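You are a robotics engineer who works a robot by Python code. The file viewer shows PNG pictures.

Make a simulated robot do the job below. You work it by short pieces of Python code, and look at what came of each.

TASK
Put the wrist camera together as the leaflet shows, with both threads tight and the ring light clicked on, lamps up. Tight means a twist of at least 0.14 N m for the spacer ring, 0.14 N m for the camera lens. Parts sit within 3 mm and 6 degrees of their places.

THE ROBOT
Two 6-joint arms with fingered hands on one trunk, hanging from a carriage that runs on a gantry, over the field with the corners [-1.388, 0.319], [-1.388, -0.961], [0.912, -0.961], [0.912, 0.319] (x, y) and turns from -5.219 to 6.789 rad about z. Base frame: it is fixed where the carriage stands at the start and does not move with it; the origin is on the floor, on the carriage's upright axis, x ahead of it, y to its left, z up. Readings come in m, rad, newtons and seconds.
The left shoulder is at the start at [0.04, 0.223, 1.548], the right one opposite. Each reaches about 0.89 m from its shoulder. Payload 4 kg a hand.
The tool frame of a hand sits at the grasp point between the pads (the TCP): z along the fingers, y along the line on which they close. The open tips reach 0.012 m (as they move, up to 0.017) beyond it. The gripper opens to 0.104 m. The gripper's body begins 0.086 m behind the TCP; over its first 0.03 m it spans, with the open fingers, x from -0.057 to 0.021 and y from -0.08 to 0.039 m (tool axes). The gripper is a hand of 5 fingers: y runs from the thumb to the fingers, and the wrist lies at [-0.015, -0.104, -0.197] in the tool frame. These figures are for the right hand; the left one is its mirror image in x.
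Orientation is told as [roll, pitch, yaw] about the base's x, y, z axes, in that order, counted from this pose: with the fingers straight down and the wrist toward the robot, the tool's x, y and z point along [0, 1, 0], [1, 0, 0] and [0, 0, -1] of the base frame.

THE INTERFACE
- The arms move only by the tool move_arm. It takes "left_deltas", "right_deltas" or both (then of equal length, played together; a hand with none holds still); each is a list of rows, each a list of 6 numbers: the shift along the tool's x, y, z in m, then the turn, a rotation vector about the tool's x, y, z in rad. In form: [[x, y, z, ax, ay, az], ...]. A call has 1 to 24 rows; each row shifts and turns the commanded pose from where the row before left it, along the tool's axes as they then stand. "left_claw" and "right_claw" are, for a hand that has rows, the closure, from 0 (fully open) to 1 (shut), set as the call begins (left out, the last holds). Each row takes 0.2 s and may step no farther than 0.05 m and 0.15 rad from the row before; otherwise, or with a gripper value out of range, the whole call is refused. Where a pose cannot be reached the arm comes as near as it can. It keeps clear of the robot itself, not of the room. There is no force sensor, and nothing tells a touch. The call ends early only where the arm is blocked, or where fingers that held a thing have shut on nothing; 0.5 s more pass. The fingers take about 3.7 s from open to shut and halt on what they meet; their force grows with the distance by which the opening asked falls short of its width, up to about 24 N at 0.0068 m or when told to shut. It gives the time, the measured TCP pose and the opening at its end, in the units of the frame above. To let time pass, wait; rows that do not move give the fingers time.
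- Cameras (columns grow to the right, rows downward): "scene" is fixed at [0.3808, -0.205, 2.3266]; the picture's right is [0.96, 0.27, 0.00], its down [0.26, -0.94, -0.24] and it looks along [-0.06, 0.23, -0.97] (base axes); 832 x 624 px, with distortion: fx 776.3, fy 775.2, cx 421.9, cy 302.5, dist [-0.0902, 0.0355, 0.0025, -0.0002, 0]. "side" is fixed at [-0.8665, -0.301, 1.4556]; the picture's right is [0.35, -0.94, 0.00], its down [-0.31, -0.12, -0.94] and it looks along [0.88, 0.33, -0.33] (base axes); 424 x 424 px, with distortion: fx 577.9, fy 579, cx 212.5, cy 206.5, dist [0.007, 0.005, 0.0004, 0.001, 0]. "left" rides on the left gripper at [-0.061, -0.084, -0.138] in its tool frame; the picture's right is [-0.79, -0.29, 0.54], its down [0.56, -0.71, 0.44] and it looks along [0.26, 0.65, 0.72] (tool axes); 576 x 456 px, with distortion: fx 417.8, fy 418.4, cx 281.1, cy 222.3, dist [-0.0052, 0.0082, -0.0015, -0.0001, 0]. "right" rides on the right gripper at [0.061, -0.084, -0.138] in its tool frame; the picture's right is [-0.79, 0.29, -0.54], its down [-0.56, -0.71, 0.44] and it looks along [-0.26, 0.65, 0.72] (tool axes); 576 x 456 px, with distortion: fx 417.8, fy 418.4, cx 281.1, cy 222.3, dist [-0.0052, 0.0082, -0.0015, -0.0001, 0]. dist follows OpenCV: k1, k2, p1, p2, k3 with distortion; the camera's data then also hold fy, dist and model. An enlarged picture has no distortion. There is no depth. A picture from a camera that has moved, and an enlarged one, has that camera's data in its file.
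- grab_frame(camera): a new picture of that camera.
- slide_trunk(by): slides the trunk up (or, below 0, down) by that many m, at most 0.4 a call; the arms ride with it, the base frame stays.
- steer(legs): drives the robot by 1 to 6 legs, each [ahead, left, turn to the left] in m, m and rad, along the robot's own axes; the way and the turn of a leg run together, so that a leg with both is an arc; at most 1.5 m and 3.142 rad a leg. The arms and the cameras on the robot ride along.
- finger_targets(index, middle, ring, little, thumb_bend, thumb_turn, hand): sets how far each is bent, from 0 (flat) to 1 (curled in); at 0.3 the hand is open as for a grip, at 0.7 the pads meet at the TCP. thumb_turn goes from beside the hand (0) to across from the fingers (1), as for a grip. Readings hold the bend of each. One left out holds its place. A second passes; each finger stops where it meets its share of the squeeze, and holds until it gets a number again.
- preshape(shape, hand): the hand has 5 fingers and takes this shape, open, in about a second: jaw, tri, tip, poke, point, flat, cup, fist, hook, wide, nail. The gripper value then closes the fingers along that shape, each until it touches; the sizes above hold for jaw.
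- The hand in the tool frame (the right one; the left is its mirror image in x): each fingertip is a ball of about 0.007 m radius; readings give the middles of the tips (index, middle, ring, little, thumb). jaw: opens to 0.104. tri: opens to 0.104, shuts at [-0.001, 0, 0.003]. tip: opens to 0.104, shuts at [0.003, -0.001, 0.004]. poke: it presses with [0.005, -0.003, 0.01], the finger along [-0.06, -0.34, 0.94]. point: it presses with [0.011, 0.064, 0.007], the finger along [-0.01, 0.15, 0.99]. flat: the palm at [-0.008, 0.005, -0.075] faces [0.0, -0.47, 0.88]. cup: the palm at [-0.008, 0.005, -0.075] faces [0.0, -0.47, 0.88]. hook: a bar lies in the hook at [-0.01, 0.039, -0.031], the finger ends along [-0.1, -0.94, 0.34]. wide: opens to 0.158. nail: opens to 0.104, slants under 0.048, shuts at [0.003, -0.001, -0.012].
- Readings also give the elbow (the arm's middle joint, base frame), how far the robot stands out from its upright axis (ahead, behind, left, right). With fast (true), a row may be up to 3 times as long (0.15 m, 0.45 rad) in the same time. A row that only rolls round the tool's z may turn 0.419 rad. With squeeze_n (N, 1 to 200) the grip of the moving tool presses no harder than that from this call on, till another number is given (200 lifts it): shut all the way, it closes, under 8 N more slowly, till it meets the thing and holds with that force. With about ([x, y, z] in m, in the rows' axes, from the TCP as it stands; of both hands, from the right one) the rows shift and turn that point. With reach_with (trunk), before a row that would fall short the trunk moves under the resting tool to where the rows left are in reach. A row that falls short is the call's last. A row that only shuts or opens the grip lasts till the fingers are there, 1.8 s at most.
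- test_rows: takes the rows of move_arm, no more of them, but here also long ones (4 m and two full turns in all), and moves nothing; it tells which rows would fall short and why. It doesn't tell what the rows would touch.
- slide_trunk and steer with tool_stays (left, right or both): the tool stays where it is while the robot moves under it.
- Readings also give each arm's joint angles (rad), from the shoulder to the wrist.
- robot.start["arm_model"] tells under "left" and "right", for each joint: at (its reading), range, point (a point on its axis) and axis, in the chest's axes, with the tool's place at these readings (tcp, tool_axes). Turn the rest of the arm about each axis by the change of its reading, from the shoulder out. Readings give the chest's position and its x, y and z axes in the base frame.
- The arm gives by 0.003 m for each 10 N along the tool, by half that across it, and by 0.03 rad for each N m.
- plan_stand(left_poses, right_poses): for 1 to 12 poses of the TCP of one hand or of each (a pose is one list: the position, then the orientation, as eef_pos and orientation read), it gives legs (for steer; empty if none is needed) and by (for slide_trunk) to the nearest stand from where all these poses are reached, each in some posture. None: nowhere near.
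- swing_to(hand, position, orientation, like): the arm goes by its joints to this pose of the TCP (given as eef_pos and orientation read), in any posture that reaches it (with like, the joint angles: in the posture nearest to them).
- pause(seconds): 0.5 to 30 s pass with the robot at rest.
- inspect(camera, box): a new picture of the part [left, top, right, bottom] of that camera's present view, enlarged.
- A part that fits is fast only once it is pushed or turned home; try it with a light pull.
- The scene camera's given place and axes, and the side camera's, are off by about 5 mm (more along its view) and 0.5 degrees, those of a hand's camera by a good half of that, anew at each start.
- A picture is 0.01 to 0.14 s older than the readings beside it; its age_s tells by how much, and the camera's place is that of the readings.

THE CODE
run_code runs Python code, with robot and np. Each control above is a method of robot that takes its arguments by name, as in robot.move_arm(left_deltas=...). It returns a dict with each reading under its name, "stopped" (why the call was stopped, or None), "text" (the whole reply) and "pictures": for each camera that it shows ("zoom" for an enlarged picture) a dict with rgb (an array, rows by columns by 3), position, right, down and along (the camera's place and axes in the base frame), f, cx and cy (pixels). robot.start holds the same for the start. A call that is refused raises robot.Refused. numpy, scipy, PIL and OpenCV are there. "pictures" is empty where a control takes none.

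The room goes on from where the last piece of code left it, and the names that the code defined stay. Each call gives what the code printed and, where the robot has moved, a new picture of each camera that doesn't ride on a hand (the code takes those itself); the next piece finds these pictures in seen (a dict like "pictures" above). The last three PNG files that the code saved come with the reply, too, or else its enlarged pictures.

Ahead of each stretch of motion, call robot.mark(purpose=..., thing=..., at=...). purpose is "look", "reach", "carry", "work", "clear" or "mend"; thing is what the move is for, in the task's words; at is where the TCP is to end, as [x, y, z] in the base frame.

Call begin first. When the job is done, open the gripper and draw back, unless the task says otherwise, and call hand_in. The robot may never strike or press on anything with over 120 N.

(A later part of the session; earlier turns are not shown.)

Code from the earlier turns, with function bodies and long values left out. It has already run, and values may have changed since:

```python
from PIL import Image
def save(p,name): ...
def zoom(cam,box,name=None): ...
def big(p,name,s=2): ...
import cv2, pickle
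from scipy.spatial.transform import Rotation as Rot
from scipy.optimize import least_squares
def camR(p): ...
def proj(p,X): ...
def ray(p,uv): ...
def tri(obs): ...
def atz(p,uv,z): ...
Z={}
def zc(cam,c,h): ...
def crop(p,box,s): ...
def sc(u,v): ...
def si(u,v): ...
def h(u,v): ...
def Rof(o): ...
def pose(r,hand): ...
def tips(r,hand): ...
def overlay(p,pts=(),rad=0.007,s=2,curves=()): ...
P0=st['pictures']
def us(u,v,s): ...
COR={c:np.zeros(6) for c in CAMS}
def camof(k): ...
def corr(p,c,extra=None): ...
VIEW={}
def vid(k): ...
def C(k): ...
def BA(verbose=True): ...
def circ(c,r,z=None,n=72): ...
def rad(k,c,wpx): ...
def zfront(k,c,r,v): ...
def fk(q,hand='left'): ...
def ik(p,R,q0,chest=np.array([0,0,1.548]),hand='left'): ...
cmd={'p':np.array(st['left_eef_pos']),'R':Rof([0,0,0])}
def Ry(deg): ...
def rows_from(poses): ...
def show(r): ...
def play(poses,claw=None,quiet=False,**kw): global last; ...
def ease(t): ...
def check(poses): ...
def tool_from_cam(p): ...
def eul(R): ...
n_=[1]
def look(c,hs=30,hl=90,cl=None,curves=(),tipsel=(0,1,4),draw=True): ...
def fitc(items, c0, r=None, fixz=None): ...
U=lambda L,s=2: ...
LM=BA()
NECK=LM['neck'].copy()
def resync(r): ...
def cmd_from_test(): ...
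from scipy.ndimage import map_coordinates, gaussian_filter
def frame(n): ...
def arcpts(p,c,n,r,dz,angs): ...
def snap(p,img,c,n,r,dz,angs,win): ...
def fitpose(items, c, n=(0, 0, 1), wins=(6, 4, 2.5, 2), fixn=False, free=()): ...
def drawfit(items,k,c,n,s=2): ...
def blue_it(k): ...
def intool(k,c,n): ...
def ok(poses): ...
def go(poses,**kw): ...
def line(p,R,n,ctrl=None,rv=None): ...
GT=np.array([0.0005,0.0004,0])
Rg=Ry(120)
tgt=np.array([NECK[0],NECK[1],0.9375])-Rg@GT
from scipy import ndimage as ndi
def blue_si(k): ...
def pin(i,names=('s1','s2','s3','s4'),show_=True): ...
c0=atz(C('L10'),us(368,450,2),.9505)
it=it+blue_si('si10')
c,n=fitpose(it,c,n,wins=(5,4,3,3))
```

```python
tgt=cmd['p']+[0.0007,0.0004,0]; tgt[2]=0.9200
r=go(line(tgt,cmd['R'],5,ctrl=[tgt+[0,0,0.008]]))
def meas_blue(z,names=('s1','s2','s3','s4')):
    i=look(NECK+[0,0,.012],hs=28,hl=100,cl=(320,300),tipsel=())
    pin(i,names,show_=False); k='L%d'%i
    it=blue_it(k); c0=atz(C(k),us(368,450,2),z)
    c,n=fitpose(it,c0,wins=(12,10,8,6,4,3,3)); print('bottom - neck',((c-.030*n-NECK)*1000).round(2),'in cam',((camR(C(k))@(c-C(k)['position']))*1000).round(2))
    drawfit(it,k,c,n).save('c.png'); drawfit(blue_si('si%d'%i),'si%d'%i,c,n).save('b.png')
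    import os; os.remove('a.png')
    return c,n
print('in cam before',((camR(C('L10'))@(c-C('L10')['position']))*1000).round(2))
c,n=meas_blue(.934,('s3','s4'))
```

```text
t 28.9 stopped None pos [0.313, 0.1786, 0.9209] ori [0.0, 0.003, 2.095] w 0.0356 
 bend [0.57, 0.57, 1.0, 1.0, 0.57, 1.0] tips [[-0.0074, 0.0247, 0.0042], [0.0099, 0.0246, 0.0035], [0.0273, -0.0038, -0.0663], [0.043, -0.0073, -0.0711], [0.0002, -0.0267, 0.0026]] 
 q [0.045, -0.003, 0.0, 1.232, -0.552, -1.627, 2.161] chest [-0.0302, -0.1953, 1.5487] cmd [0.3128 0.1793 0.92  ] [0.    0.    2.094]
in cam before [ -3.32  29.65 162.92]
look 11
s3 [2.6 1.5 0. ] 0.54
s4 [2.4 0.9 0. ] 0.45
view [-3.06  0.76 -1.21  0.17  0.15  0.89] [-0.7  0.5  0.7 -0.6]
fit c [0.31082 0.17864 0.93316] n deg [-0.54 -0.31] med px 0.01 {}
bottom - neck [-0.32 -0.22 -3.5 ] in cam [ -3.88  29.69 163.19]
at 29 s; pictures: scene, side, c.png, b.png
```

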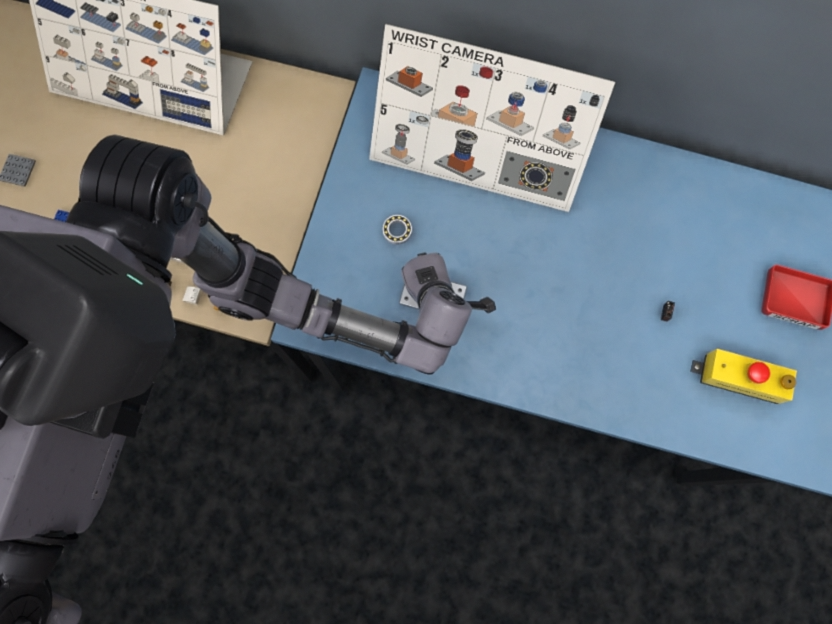

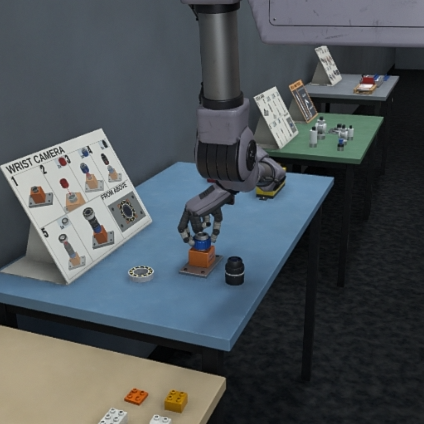

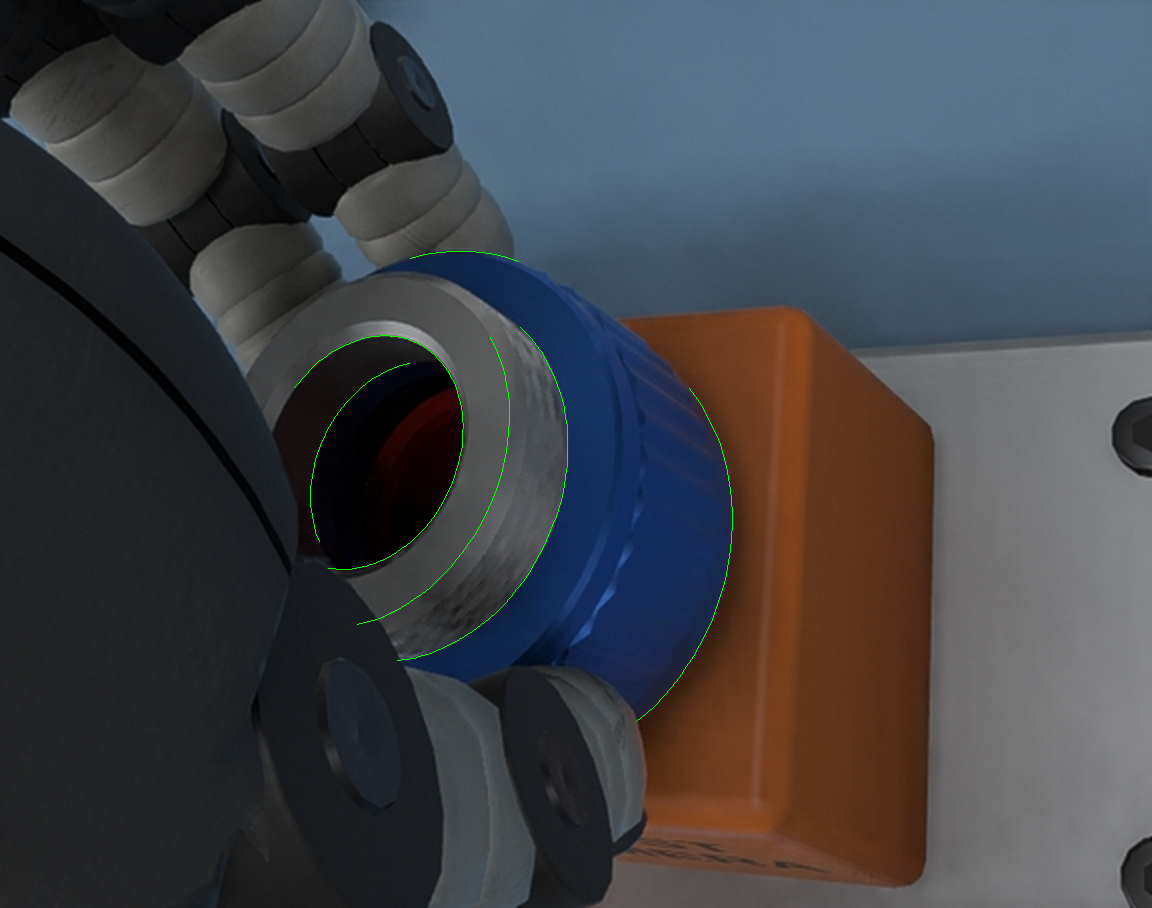

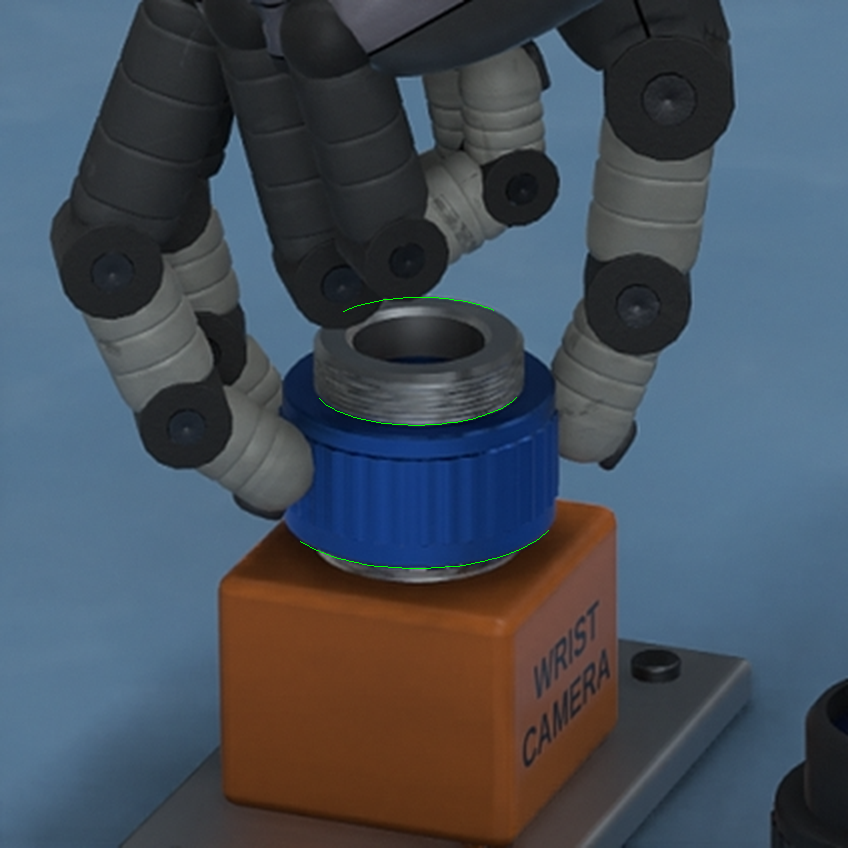

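```python
robot.mark(purpose='work',thing='spacer ring',at=[0.312,0.179,0.915])
tgt=cmd['p']+[0,0,-0.003]
r=go(line(tgt,cmd['R'],2))
c,n=meas_blue(.932,('s3','s4'))
```

```text
t 29.6 stopped None pos [0.3126, 0.18, 0.9176] ori [0.0, 0.001, 2.095] w 0.0361 
 bend [0.57, 0.57, 1.0, 1.0, 0.56, 1.0] tips [[-0.0074, 0.0247, 0.0042], [0.0099, 0.0246, 0.0035], [0.0273, -0.0038, -0.0663], [0.043, -0.0073, -0.0711], [0.0008, -0.0268, 0.0025]] 
 q [0.049, -0.002, 0.0, 1.22, -0.552, -1.62, 2.166] chest [-0.0302, -0.1953, 1.5488] cmd [0.3128 0.1793 0.917 ] [0.    0.    2.094]
look 12
s3 [2.4 4.3 0. ] 0.53
s4 [2.2 4.1 0. ] 0.45
view [-2.71  3.74 -1.06 -0.31  0.19  1.1 ] [-0.7  0.4  0.7 -0.3]
fit c [0.31135 0.17916 0.93137] n deg [ 0.1  -0.04] med px 0.01 {}
bottom - neck [-0.12  0.16 -5.29] in cam [ -4.09  29.41 162.92]
at 30 s; pictures: scene, side, c.png, b.png
```

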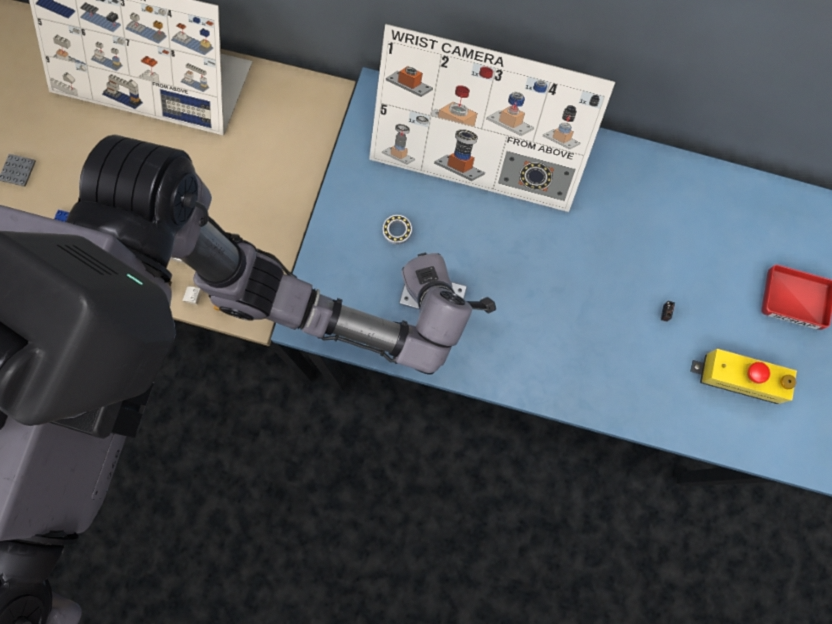

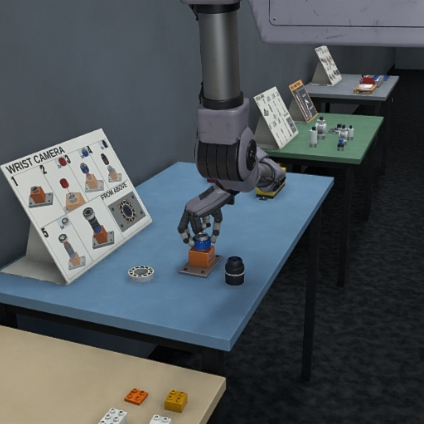

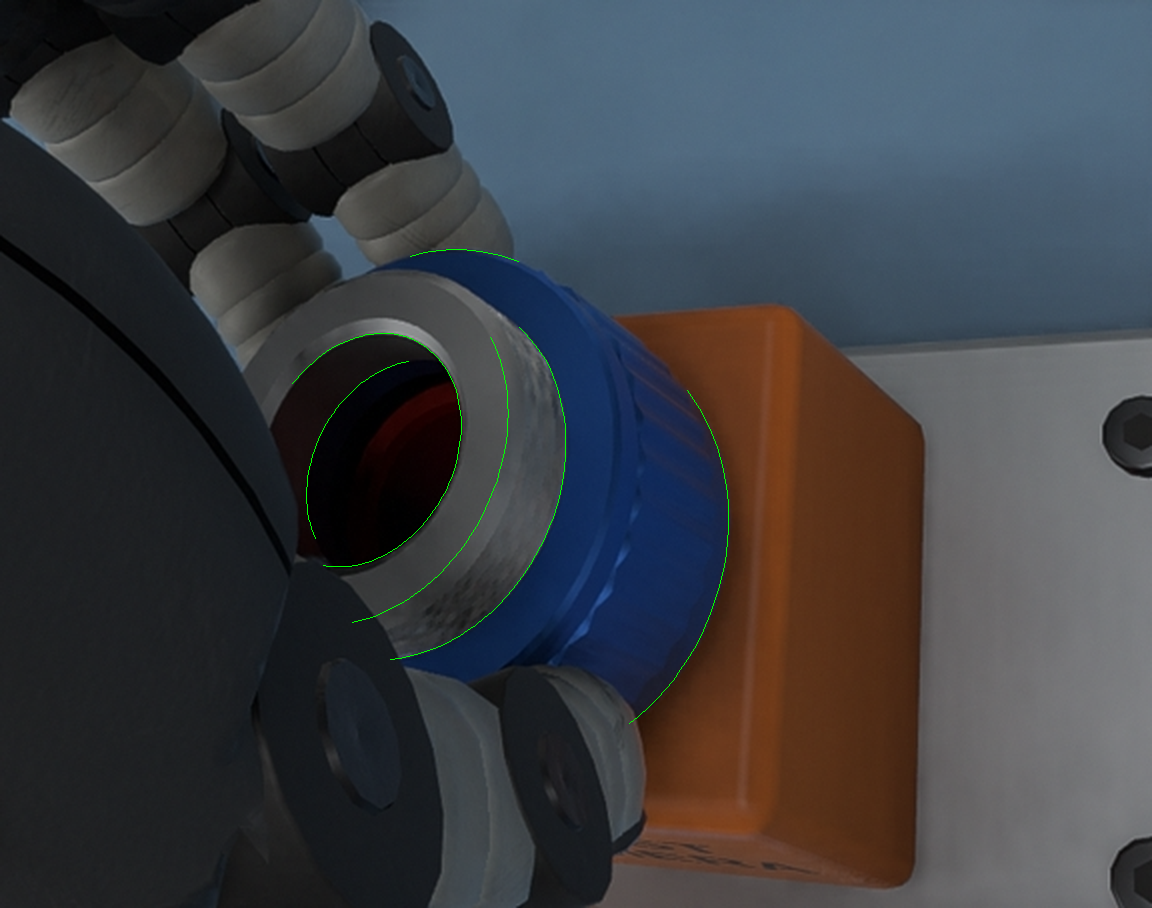

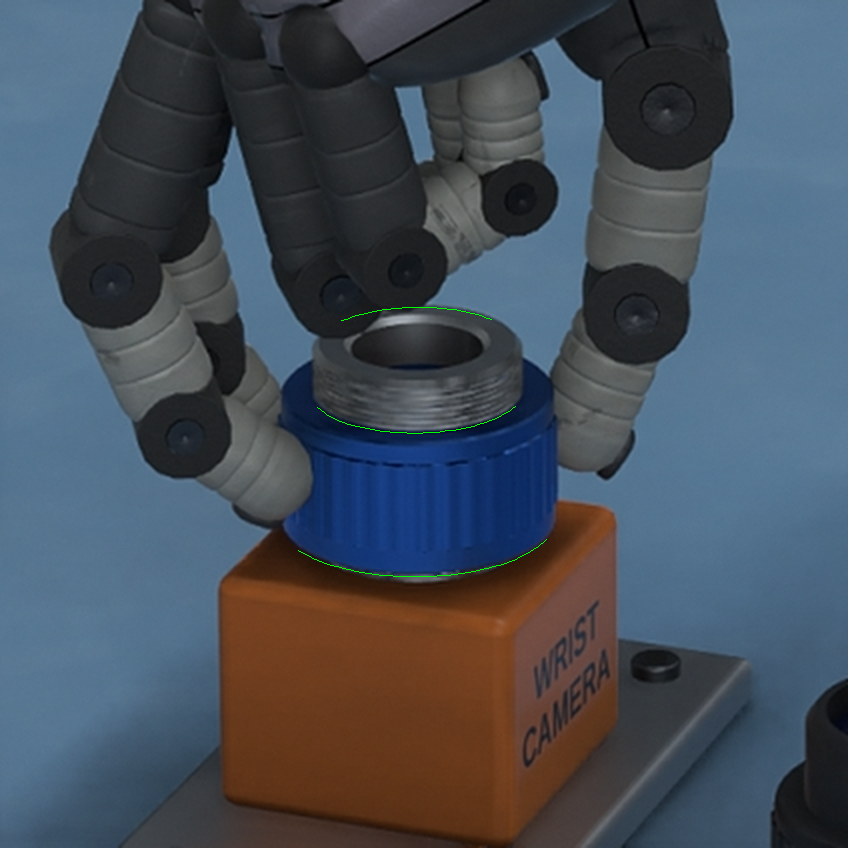

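```python
AX=np.array([0.3122,0.1787]); GT=np.array([0.0008,-0.0002,0])
def screw(y0,y1,z0,z1,step=8.4):
    n=int(np.ceil(abs(y1-y0)/step)); out=[]
    for i in range(1,n+1):
        s=i/n; R=Ry(y0+(y1-y0)*s); out.append((np.r_[AX,z0+(z1-z0)*s]-R@GT,R))
    return out
r=go(screw(120,-60,0.917,0.916))
c,n=meas_blue(.931,('s1','s2'))
```

```text
t 34.4 stopped None pos [0.3111, 0.1783, 0.9186] ori [0.007, -0.002, -1.055] w 0.0359 
 bend [0.57, 0.57, 1.0, 1.0, 0.56, 1.0] tips [[-0.0074, 0.0247, 0.0042], [0.0101, 0.0244, 0.0038], [0.0273, -0.0038, -0.0663], [0.043, -0.0073, -0.0711], [0.0, -0.0272, 0.0029]] 
 q [-0.168, 0.52, 0.0, 1.497, 1.169, -1.098, -1.326] chest [-0.0303, -0.1952, 1.5487] cmd [0.3116 0.1781 0.916 ] [ 0.     0.    -1.047]
look 13
s1 [-1.4 -0.9  0. ] 0.7
s2 [-1.7 -0.8  0. ] 0.81
view [-1.45  0.82  0.01 -0.61 -0.88 -1.1 ] [ 1.   0.  -1.1  0. ]
fit c [0.31166 0.1789  0.93146] n deg [0.03 0.1 ] med px 0.22 {}
bottom - neck [ 0.22 -0.17 -5.2 ] in cam [ -3.98  29.61 162.5 ]
at 34 s; pictures: scene, side, c.png, b.png
```

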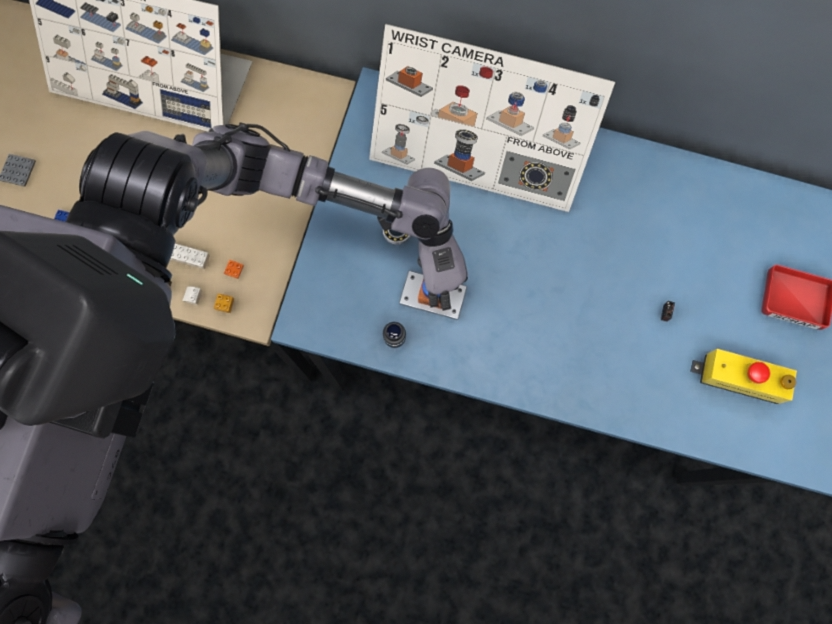

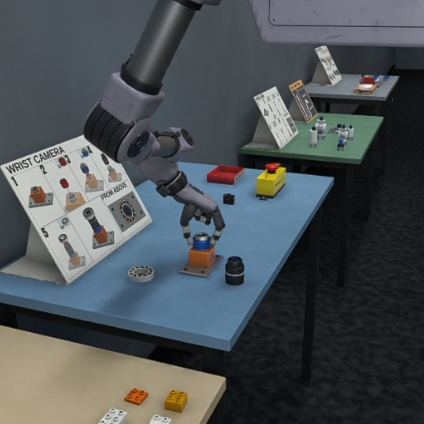

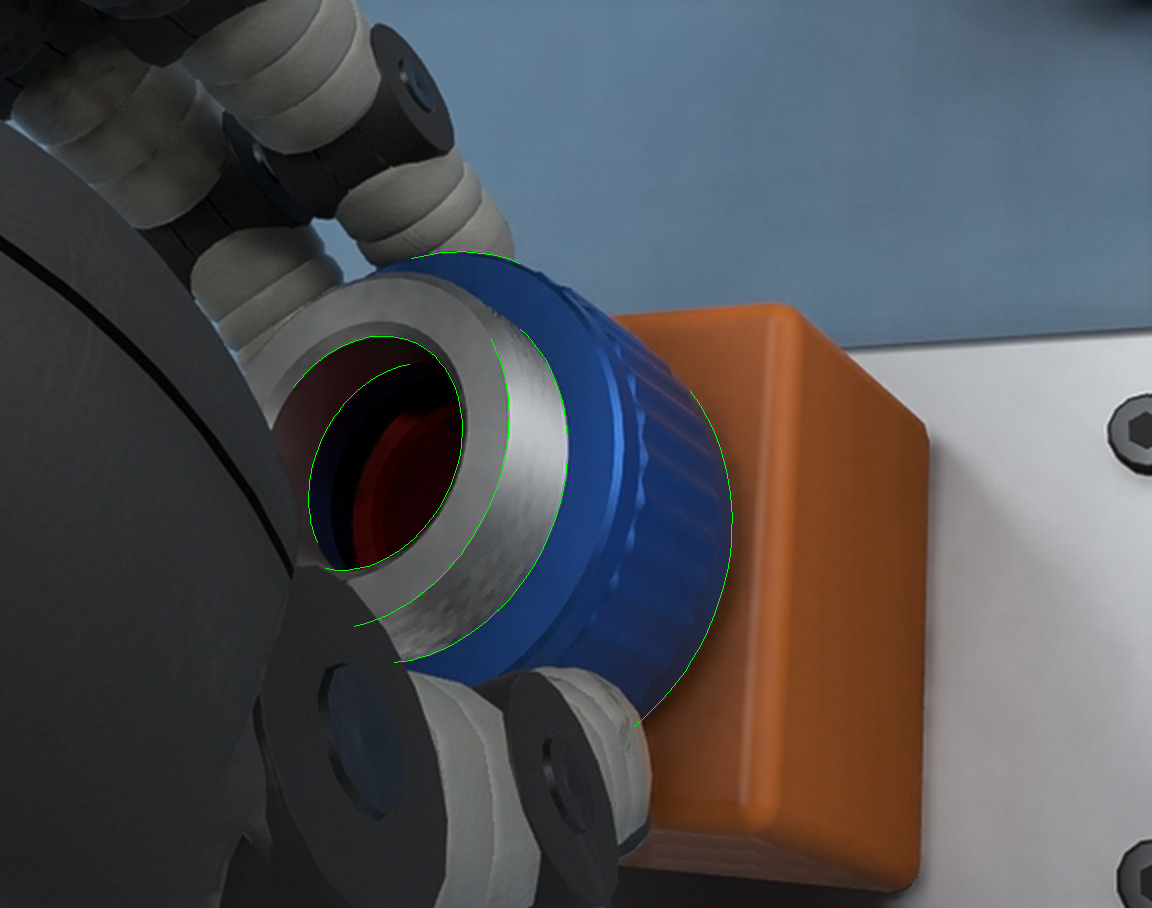

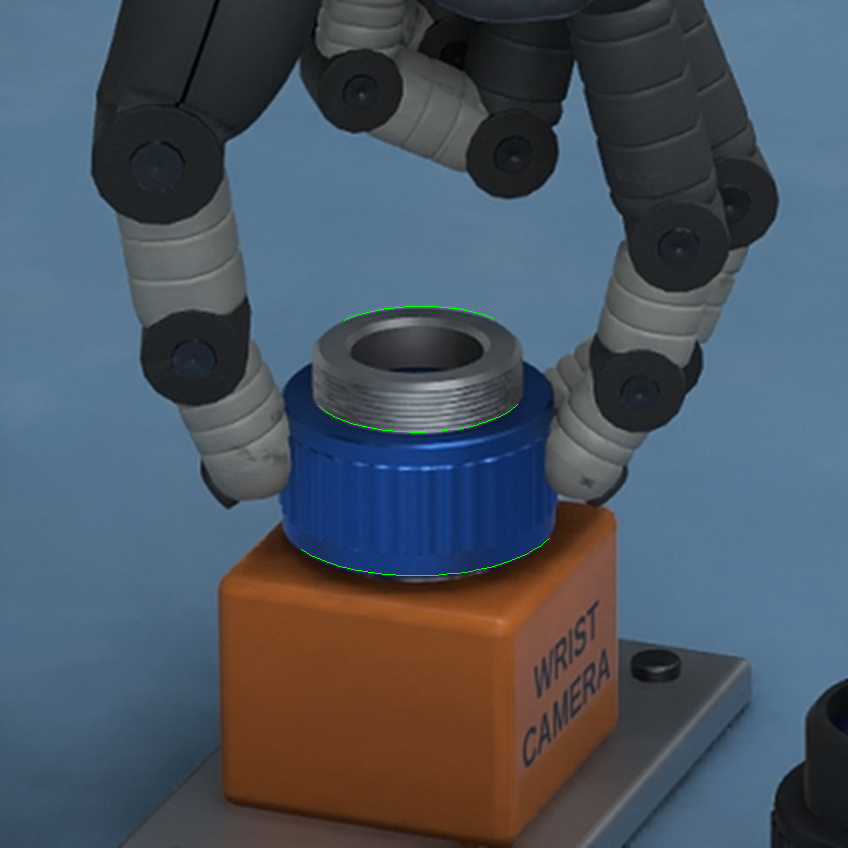

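```python
def prof(k,r,angs,zs):
    p=C(k); out=[]
    for z in zs:
        Q=proj(p,arcpts(p,np.r_[NECK[:2],z],np.array([0,0,1.]),r,0,np.array(angs,float)))
        out.append([map_coordinates(p['rgb'][...,j].astype(float),[Q[:,1],Q[:,0]],order=1).mean() for j in range(3)])
    return np.array(out)
def blue_z(k,z0=0.9225):
    zs=np.arange(z0-.0035,z0+.0035,.00002); P=prof(k,.0165,np.arange(-40,41,2),zs); v=(P[:,2]-P[:,0])/(P.sum(1)); g=ndi.gaussian_filter1d(v,10,order=1); return (zs[g.argmin()]-.022-NECK[2])*1000
print([round(blue_z(k,.923),2) for k in('si11','si12','si13')])
W=Image.new('RGB',(1400,800))
for j,k in enumerate(['si12','si13']): W.paste(crop(Z[k],(122,125,297,325),4),(700*j,0))
W.save('a.png')
Z['si_t']=zc('side',proj(corr(P0['side'],COR['side']),NECK+[0,0,.02])[0],12); big(Z['si_t'],'b.png')
```

```text
[np.float64(-4.02), np.float64(-5.0), np.float64(-5.46)]
at 34 s; pictures: a.png, b.png
```

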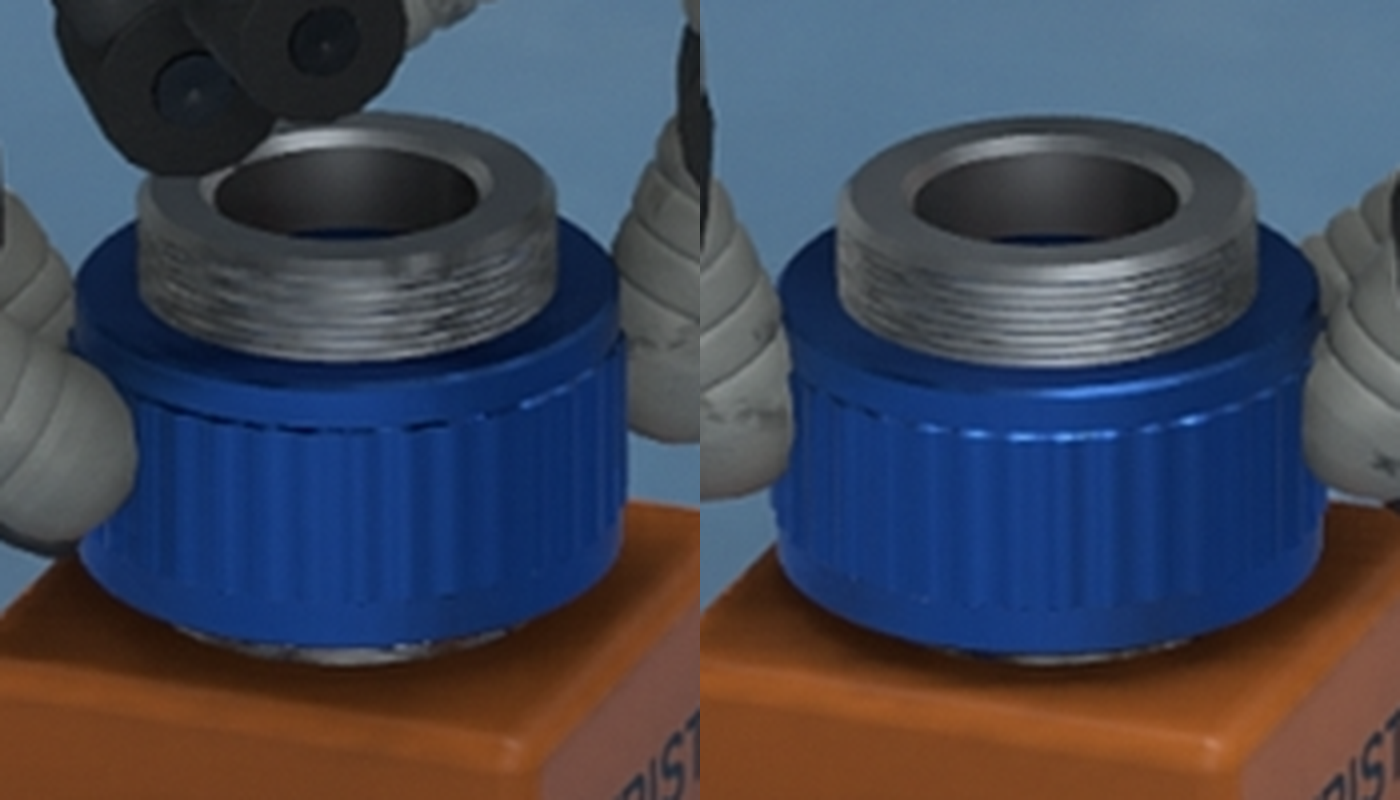

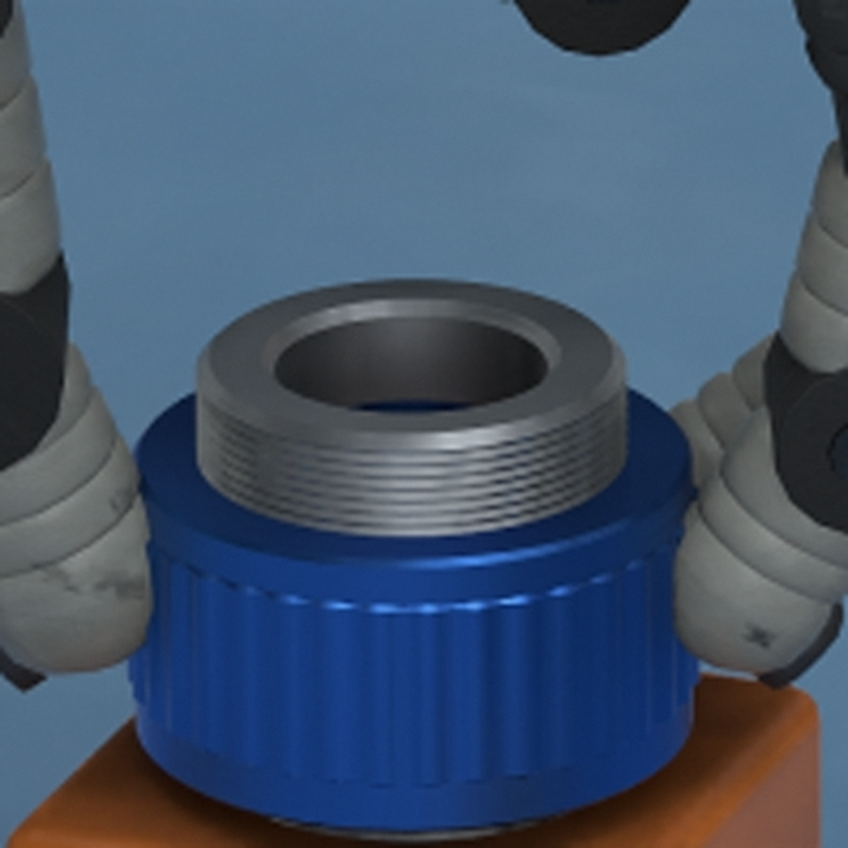

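```python
for ye in (-140,-150): print(ye,ok(screw(-60,ye,.916,.916)))
for ye in (150,160): print(ye,ok(screw(-60,ye,.916,.916,step=15)))
r=go(screw(-60,-140,0.916,0.9165))
def quick(name='a.png',zc_=0.012,hs=28,hl=100,cl=(320,300)):
    n_[0]+=1; i=n_[0]
    Z['si%d'%i]=zc('side',proj(corr(P0['side'],COR['side']),NECK+[0,0,zc_])[0],hs); Z['L%d'%i]=zc('left',cl,hl); Z['Lw%d'%i]=robot.grab_frame(camera='left')['pictures']['left']
    W=Image.new('RGB',(1500,684)); W.paste(Image.fromarray(Z['si%d'%i]['rgb']).resize((636,636),Image.LANCZOS),(0,0)); W.paste(Image.fromarray(Z['L%d'%i]['rgb']).resize((864,684),Image.LANCZOS),(636,0)); W.save(name); return i
i=quick(); print(i,blue_z('si%d'%i))
```

```text
-140 True
-150 True
150 True
160 True
t 36.7 stopped None pos [0.3132, 0.1799, 0.9171] ori [0.004, -0.001, -2.444] w 0.0368 
 bend [0.57, 0.57, 1.0, 1.0, 0.55, 1.0] tips [[-0.0081, 0.0247, 0.0041], [0.0103, 0.025, 0.0035], [0.0273, -0.0038, -0.0663], [0.043, -0.0073, -0.0711], [0.0001, -0.0261, 0.0019]] 
 q [0.271, 0.286, 0.0, 1.037, 0.623, -1.883, -2.583] chest [-0.0302, -0.1952, 1.5487] cmd [0.3115 0.1792 0.9165] [ 0.     0.    -2.443]
14 -8.27959090609609
at 37 s; pictures: scene, side, a.png
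```

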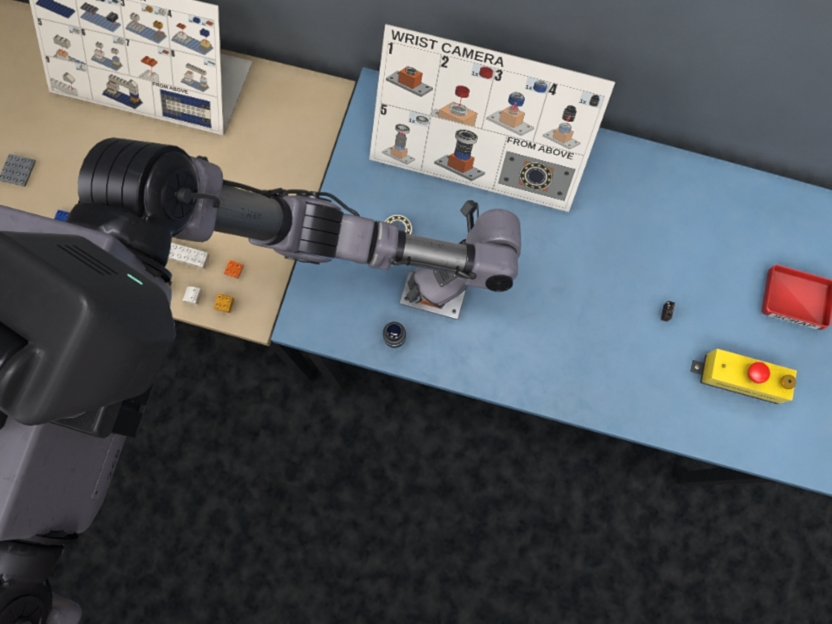

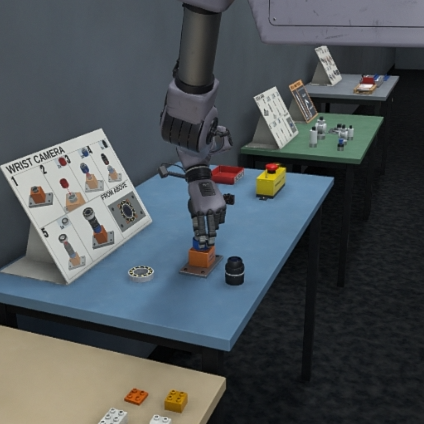

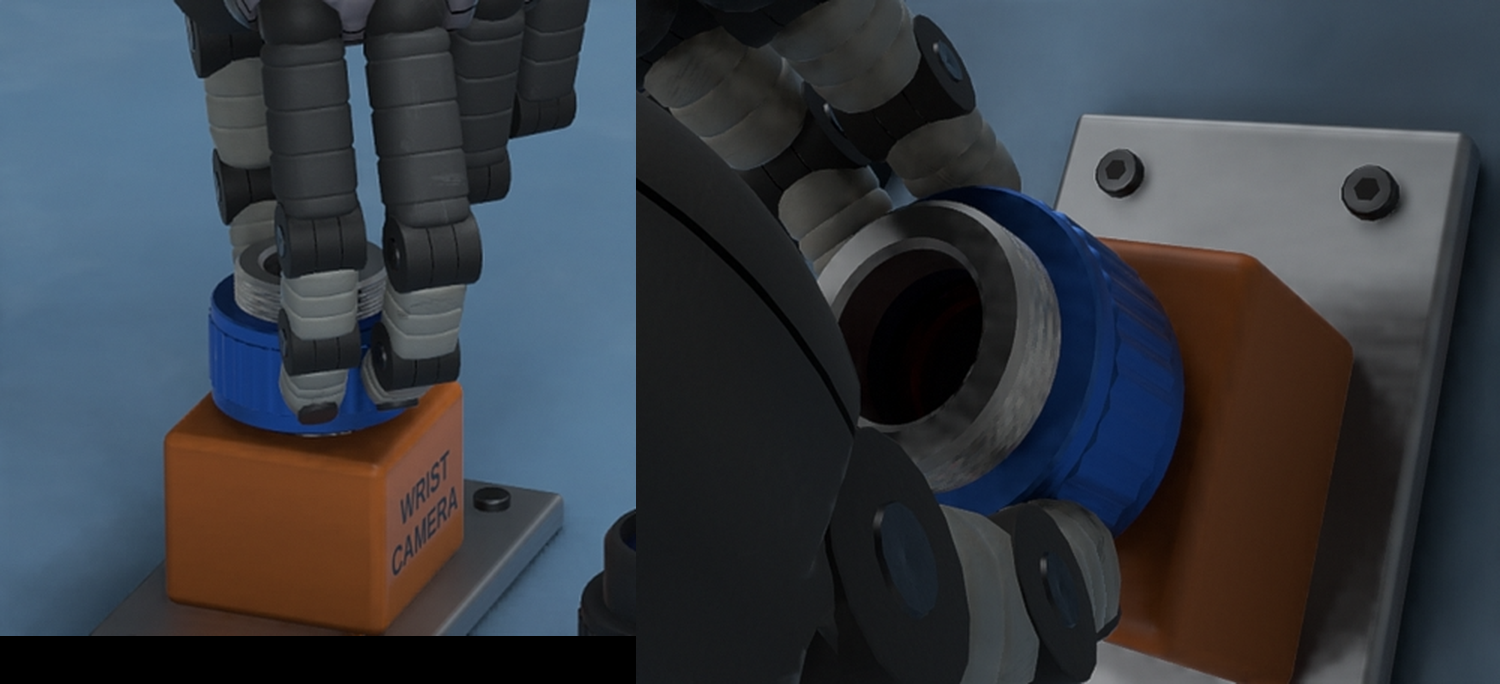

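```python
def hold(): return [(cmd['p'].copy(),cmd['R'].copy())]
def rewind(y0,y1,z,opening=0.44,sq=12):
    play(hold(),claw=opening,quiet=True)
    p=np.r_[AX,z]-Ry(y1)@GT
    ys=np.r_[y0+8,np.linspace(y0+8,y1-8,int(np.ceil((y1-y0-16)/15))+1)[1:],y1]
    go([(p,Ry(y)) for y in ys])
def regrip(sq=12):
    play(hold(),claw=1.0,squeeze_n=sq)
rewind(-140,150,0.9175)
i=quick('a.png')
regrip()
i=quick('b.png')
```

```text
t 42.9 stopped None pos [0.3129, 0.1787, 0.9184] ori [-0.003, -0.001, 2.622] w 0.0572 
 bend [0.48, 0.47, 0.95, 0.96, 0.49, 1.0] tips [[-0.0092, 0.0358, 0.0042], [0.0097, 0.036, 0.0037], [0.026, -0.0067, -0.055], [0.0422, -0.0101, -0.0623], [0.0003, -0.037, 0.0039]] 
 q [0.194, 0.049, 0.0, 1.079, -0.283, -1.829, 2.604] chest [-0.0302, -0.1954, 1.5487] cmd [0.3124 0.1795 0.9175] [0.    0.    2.618]
t 44.6 stopped None pos [0.3134, 0.1801, 0.9182] ori [-0.001, -0.003, 2.621] w 0.036 
 bend [0.56, 0.57, 0.99, 0.99, 0.55, 1.0] tips [[-0.0083, 0.0241, 0.0031], [0.0104, 0.0251, 0.0051], [0.0262, -0.0065, -0.0614], [0.0411, -0.0101, -0.0662], [0.0002, -0.026, 0.0032]] 
 q [0.194, 0.049, 0.0, 1.077, -0.283, -1.827, 2.601] chest [-0.0303, -0.1953, 1.5487] cmd [0.3124 0.1795 0.9175] [0.    0.    2.618]
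at 45 s; pictures: scene, side, a.png, b.png
```

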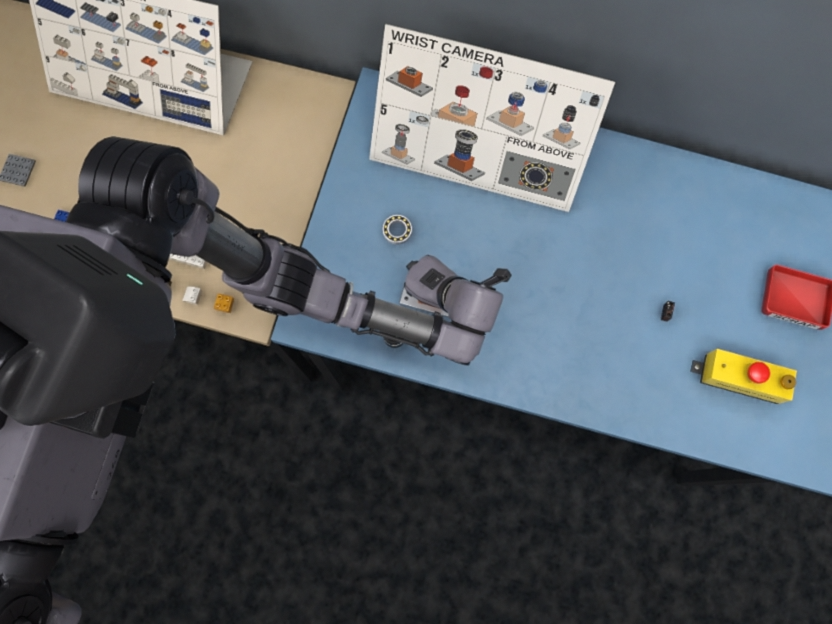

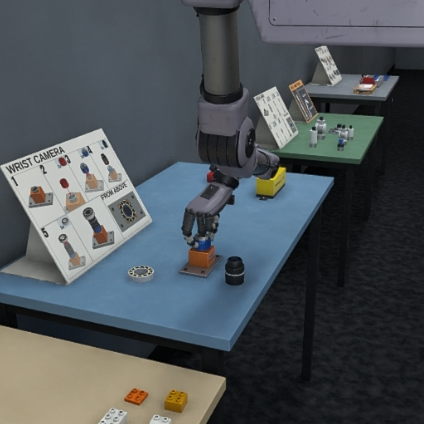

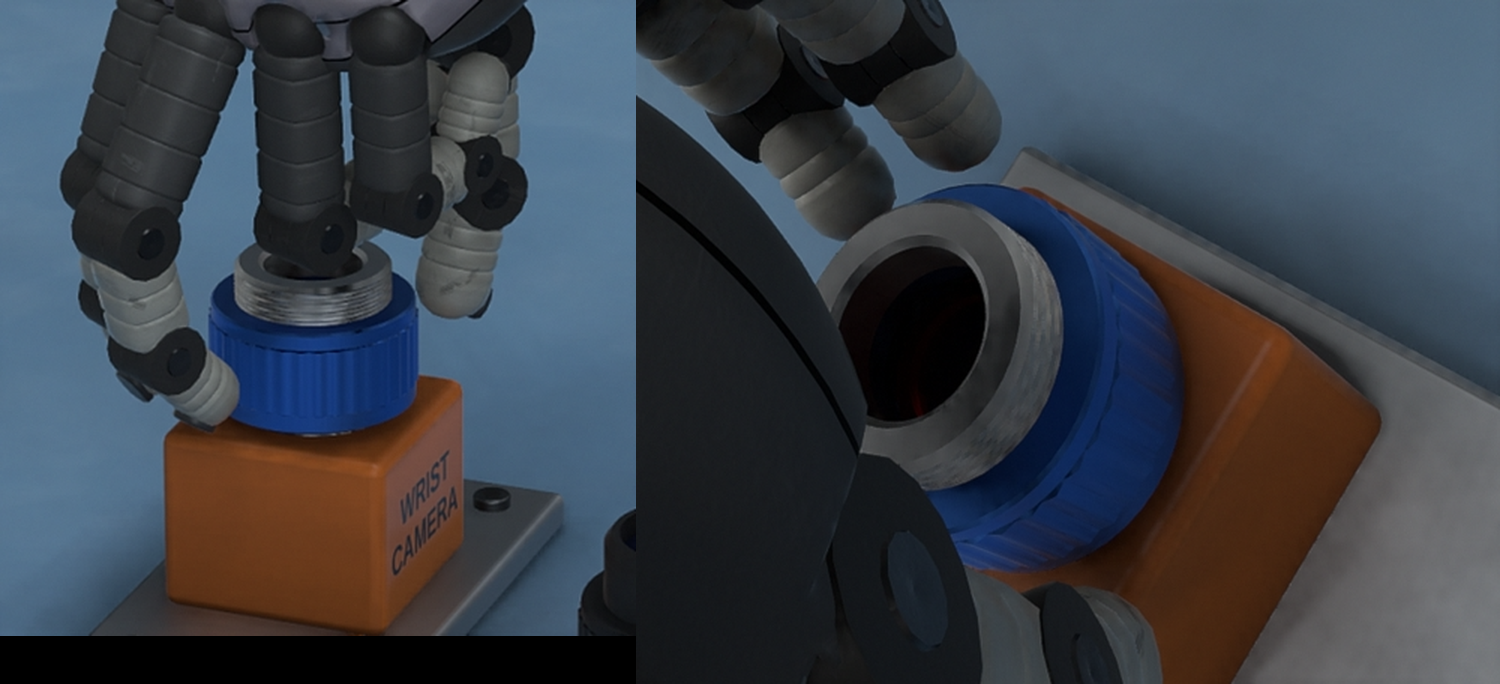

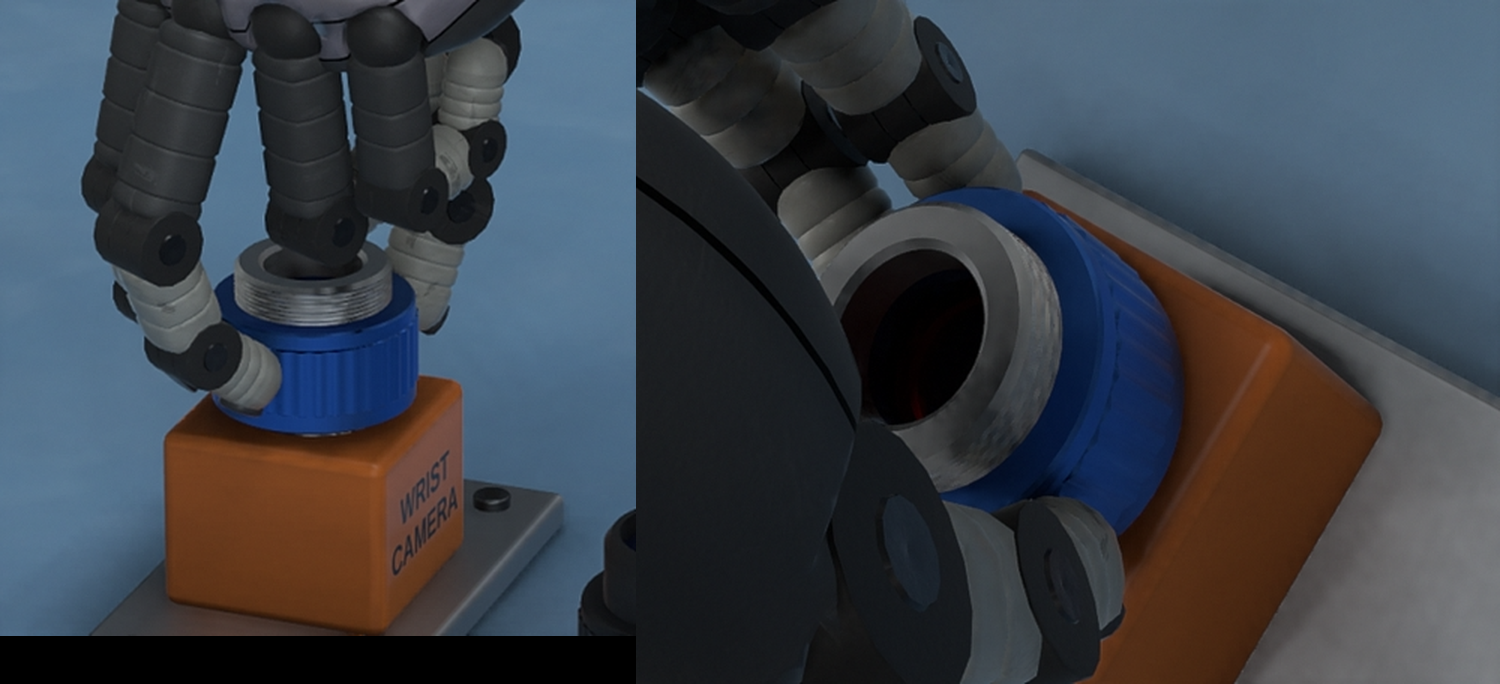

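```python
def edge_z(k,r,z0,angs,fn,sign,w=.003):
    p=C(k); zs=np.arange(z0-w,z0+w,.00002); out=[]; im=p['rgb'].astype(float)
    for a in angs:
        X=arcpts(p,np.r_[NECK[:2],0],np.array([0,0,1.]),r,0,np.array([a],float))[0]; Q=proj(p,np.c_[np.tile(X[:2],(len(zs),1)),zs])
        P=np.stack([map_coordinates(im[...,j],[Q[:,1],Q[:,0]],order=1) for j in range(3)],1)
        g=sign*ndi.gaussian_filter1d(fn(P),14,order=1); out.append((zs[g.argmax()],g.max()))
    out=np.array(out); m=np.median(out[:,0]); good=abs(out[:,0]-m)<.0004
    return out[good,0].mean(),good.mean()
def blue_z(k):
    a=edge_z(k,.0165,NECK[2]+.0155,np.arange(-60,61,2),lambda P:P[:,2]-P[:,0],-1); b=edge_z(k,.0215,NECK[2]-.0065,np.arange(-60,61,2),lambda P:P[:,2]-P[:,0],1)
    return 'top %.2f (%.1f) bottom %.2f (%.1f)'%((a[0]-.022-NECK[2])*1000,a[1],(b[0]-NECK[2])*1000,b[1])
for j in range(11,17): print(j,blue_z('si%d'%j))
r=go(screw(150,50,0.9175,0.9170)); i=quick('a.png'); print(i,blue_z('si%d'%i))
```

```text
11 top -6.43 (0.4) bottom -3.93 (1.0)
12 top -7.28 (0.4) bottom -4.74 (1.0)
13 top -5.29 (0.7) bottom -5.25 (1.0)
14 top -5.83 (0.4) bottom -5.50 (1.0)
15 top -5.57 (0.6) bottom -5.50 (1.0)
16 top -5.58 (0.7) bottom -5.50 (1.0)
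t 47.4 stopped None pos [0.3135, 0.1794, 0.9179] ori [0.006, -0.002, 0.869] w 0.0359 
 bend [0.57, 0.57, 1.0, 1.0, 0.56, 1.0] tips [[-0.0081, 0.025, 0.0043], [0.0103, 0.0243, 0.0043], [0.0277, -0.0038, -0.066], [0.0431, -0.0068, -0.0697], [0.0, -0.0273, 0.003]] 
 q [-0.29, 0.072, 0.0, 1.525, -0.562, -0.892, 1.182] chest [-0.0301, -0.1952, 1.5487] cmd [0.3129 0.1783 0.917 ] [0.    0.    0.873]
17 top -7.57 (0.2) bottom -5.79 (1.0)
at 47 s; pictures: scene, side, a.png
```

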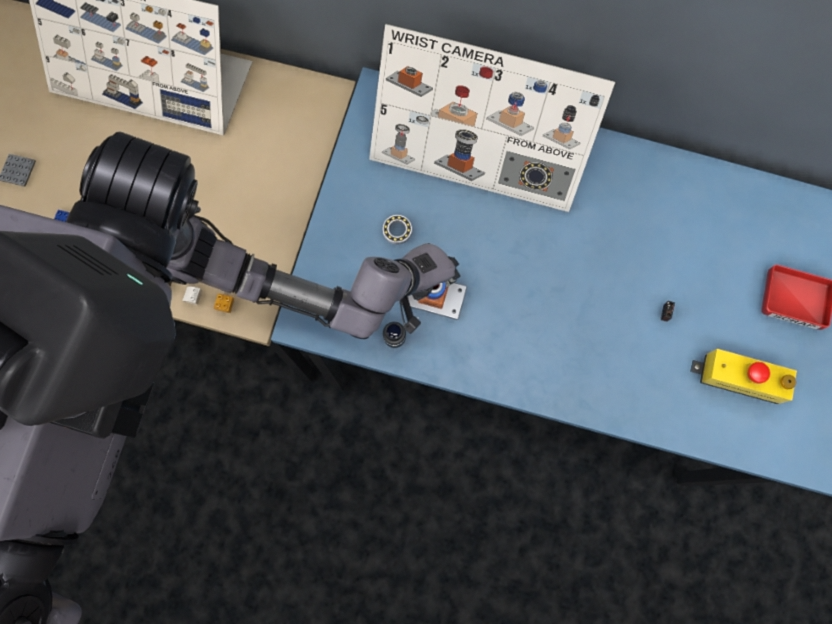

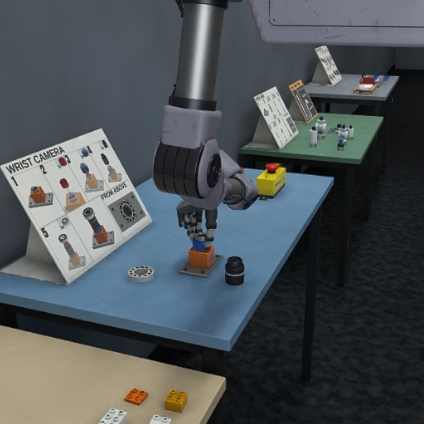

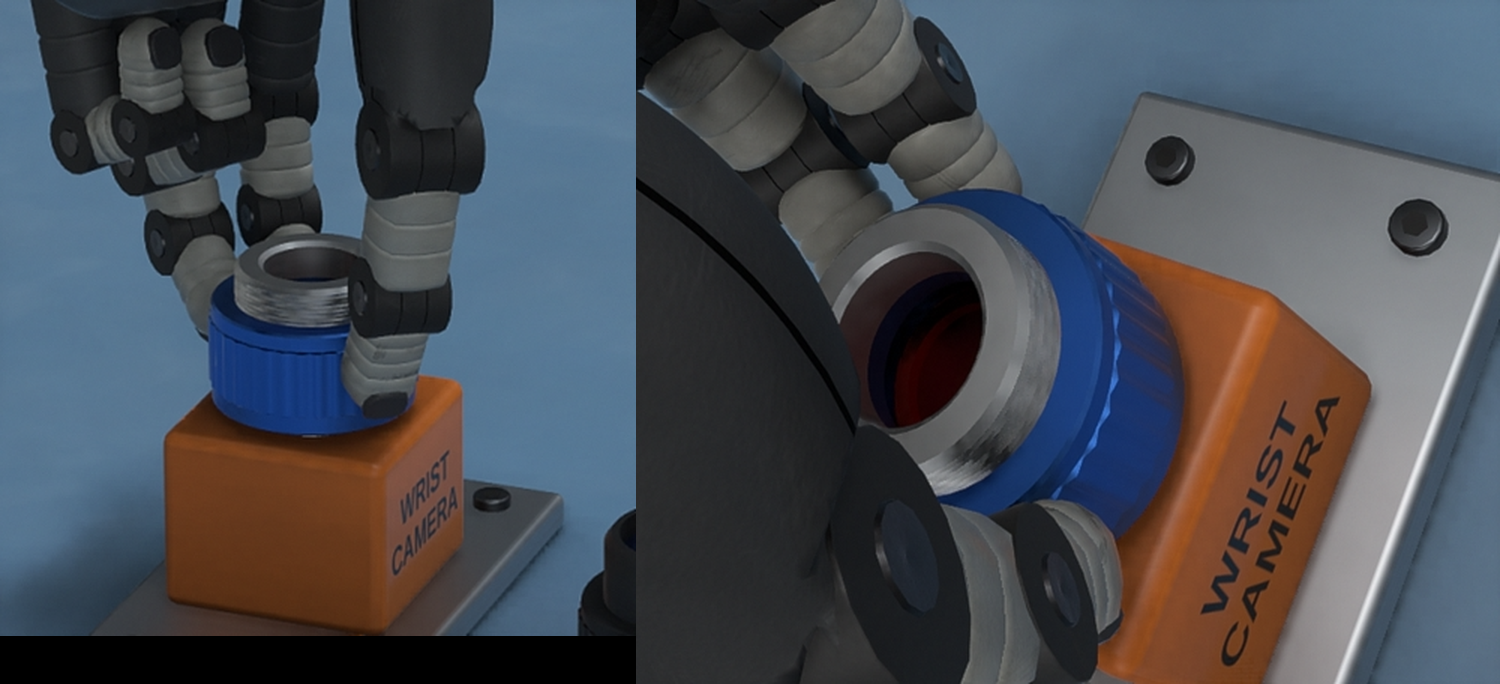

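```python
def bz(k): return (edge_z(k,.0215,NECK[2]-.0065,np.arange(-60,61,2),lambda P:P[:,2]-P[:,0],1)[0]-NECK[2])*1000
def turn_on(ys,z,meas,h0,**qk):
    for j,(a,b) in enumerate(zip(ys[:-1],ys[1:])):
        z1=z-(a-b)/360*0.001; r=go(screw(a,b,z,z1),quiet=True); z=z1
        i=quick('abc'[j%3]+'.png',**qk); hh=meas('si%d'%i); got=(h0-hh)/1.03*360
        print(i,'yaw',b,'h %.2f'%hh,'turned about %.0f of %d'%(got,a-b),r['left_eef_pos'],r['left_orientation'],round(np.radians(b),3),r['left_fingertips'][:2],r['left_fingertips'][4]); h0=hh
        if r['stopped'] or got<(a-b)-22: return False,z,hh
    return True,z,hh
free,zc0,hh=turn_on([50,-45,-140],0.917,bz,bz('si17'))
```

```text
18 yaw -45 h -5.99 turned about 72 of 95 [0.3118, 0.1771, 0.9175] [-0.002, -0.002, -0.786] -0.785 [[-0.0081, 0.025, 0.0043], [0.0103, 0.0243, 0.0043]] [0.0, -0.0273, 0.003]
at 50 s; pictures: scene, side, a.png
```

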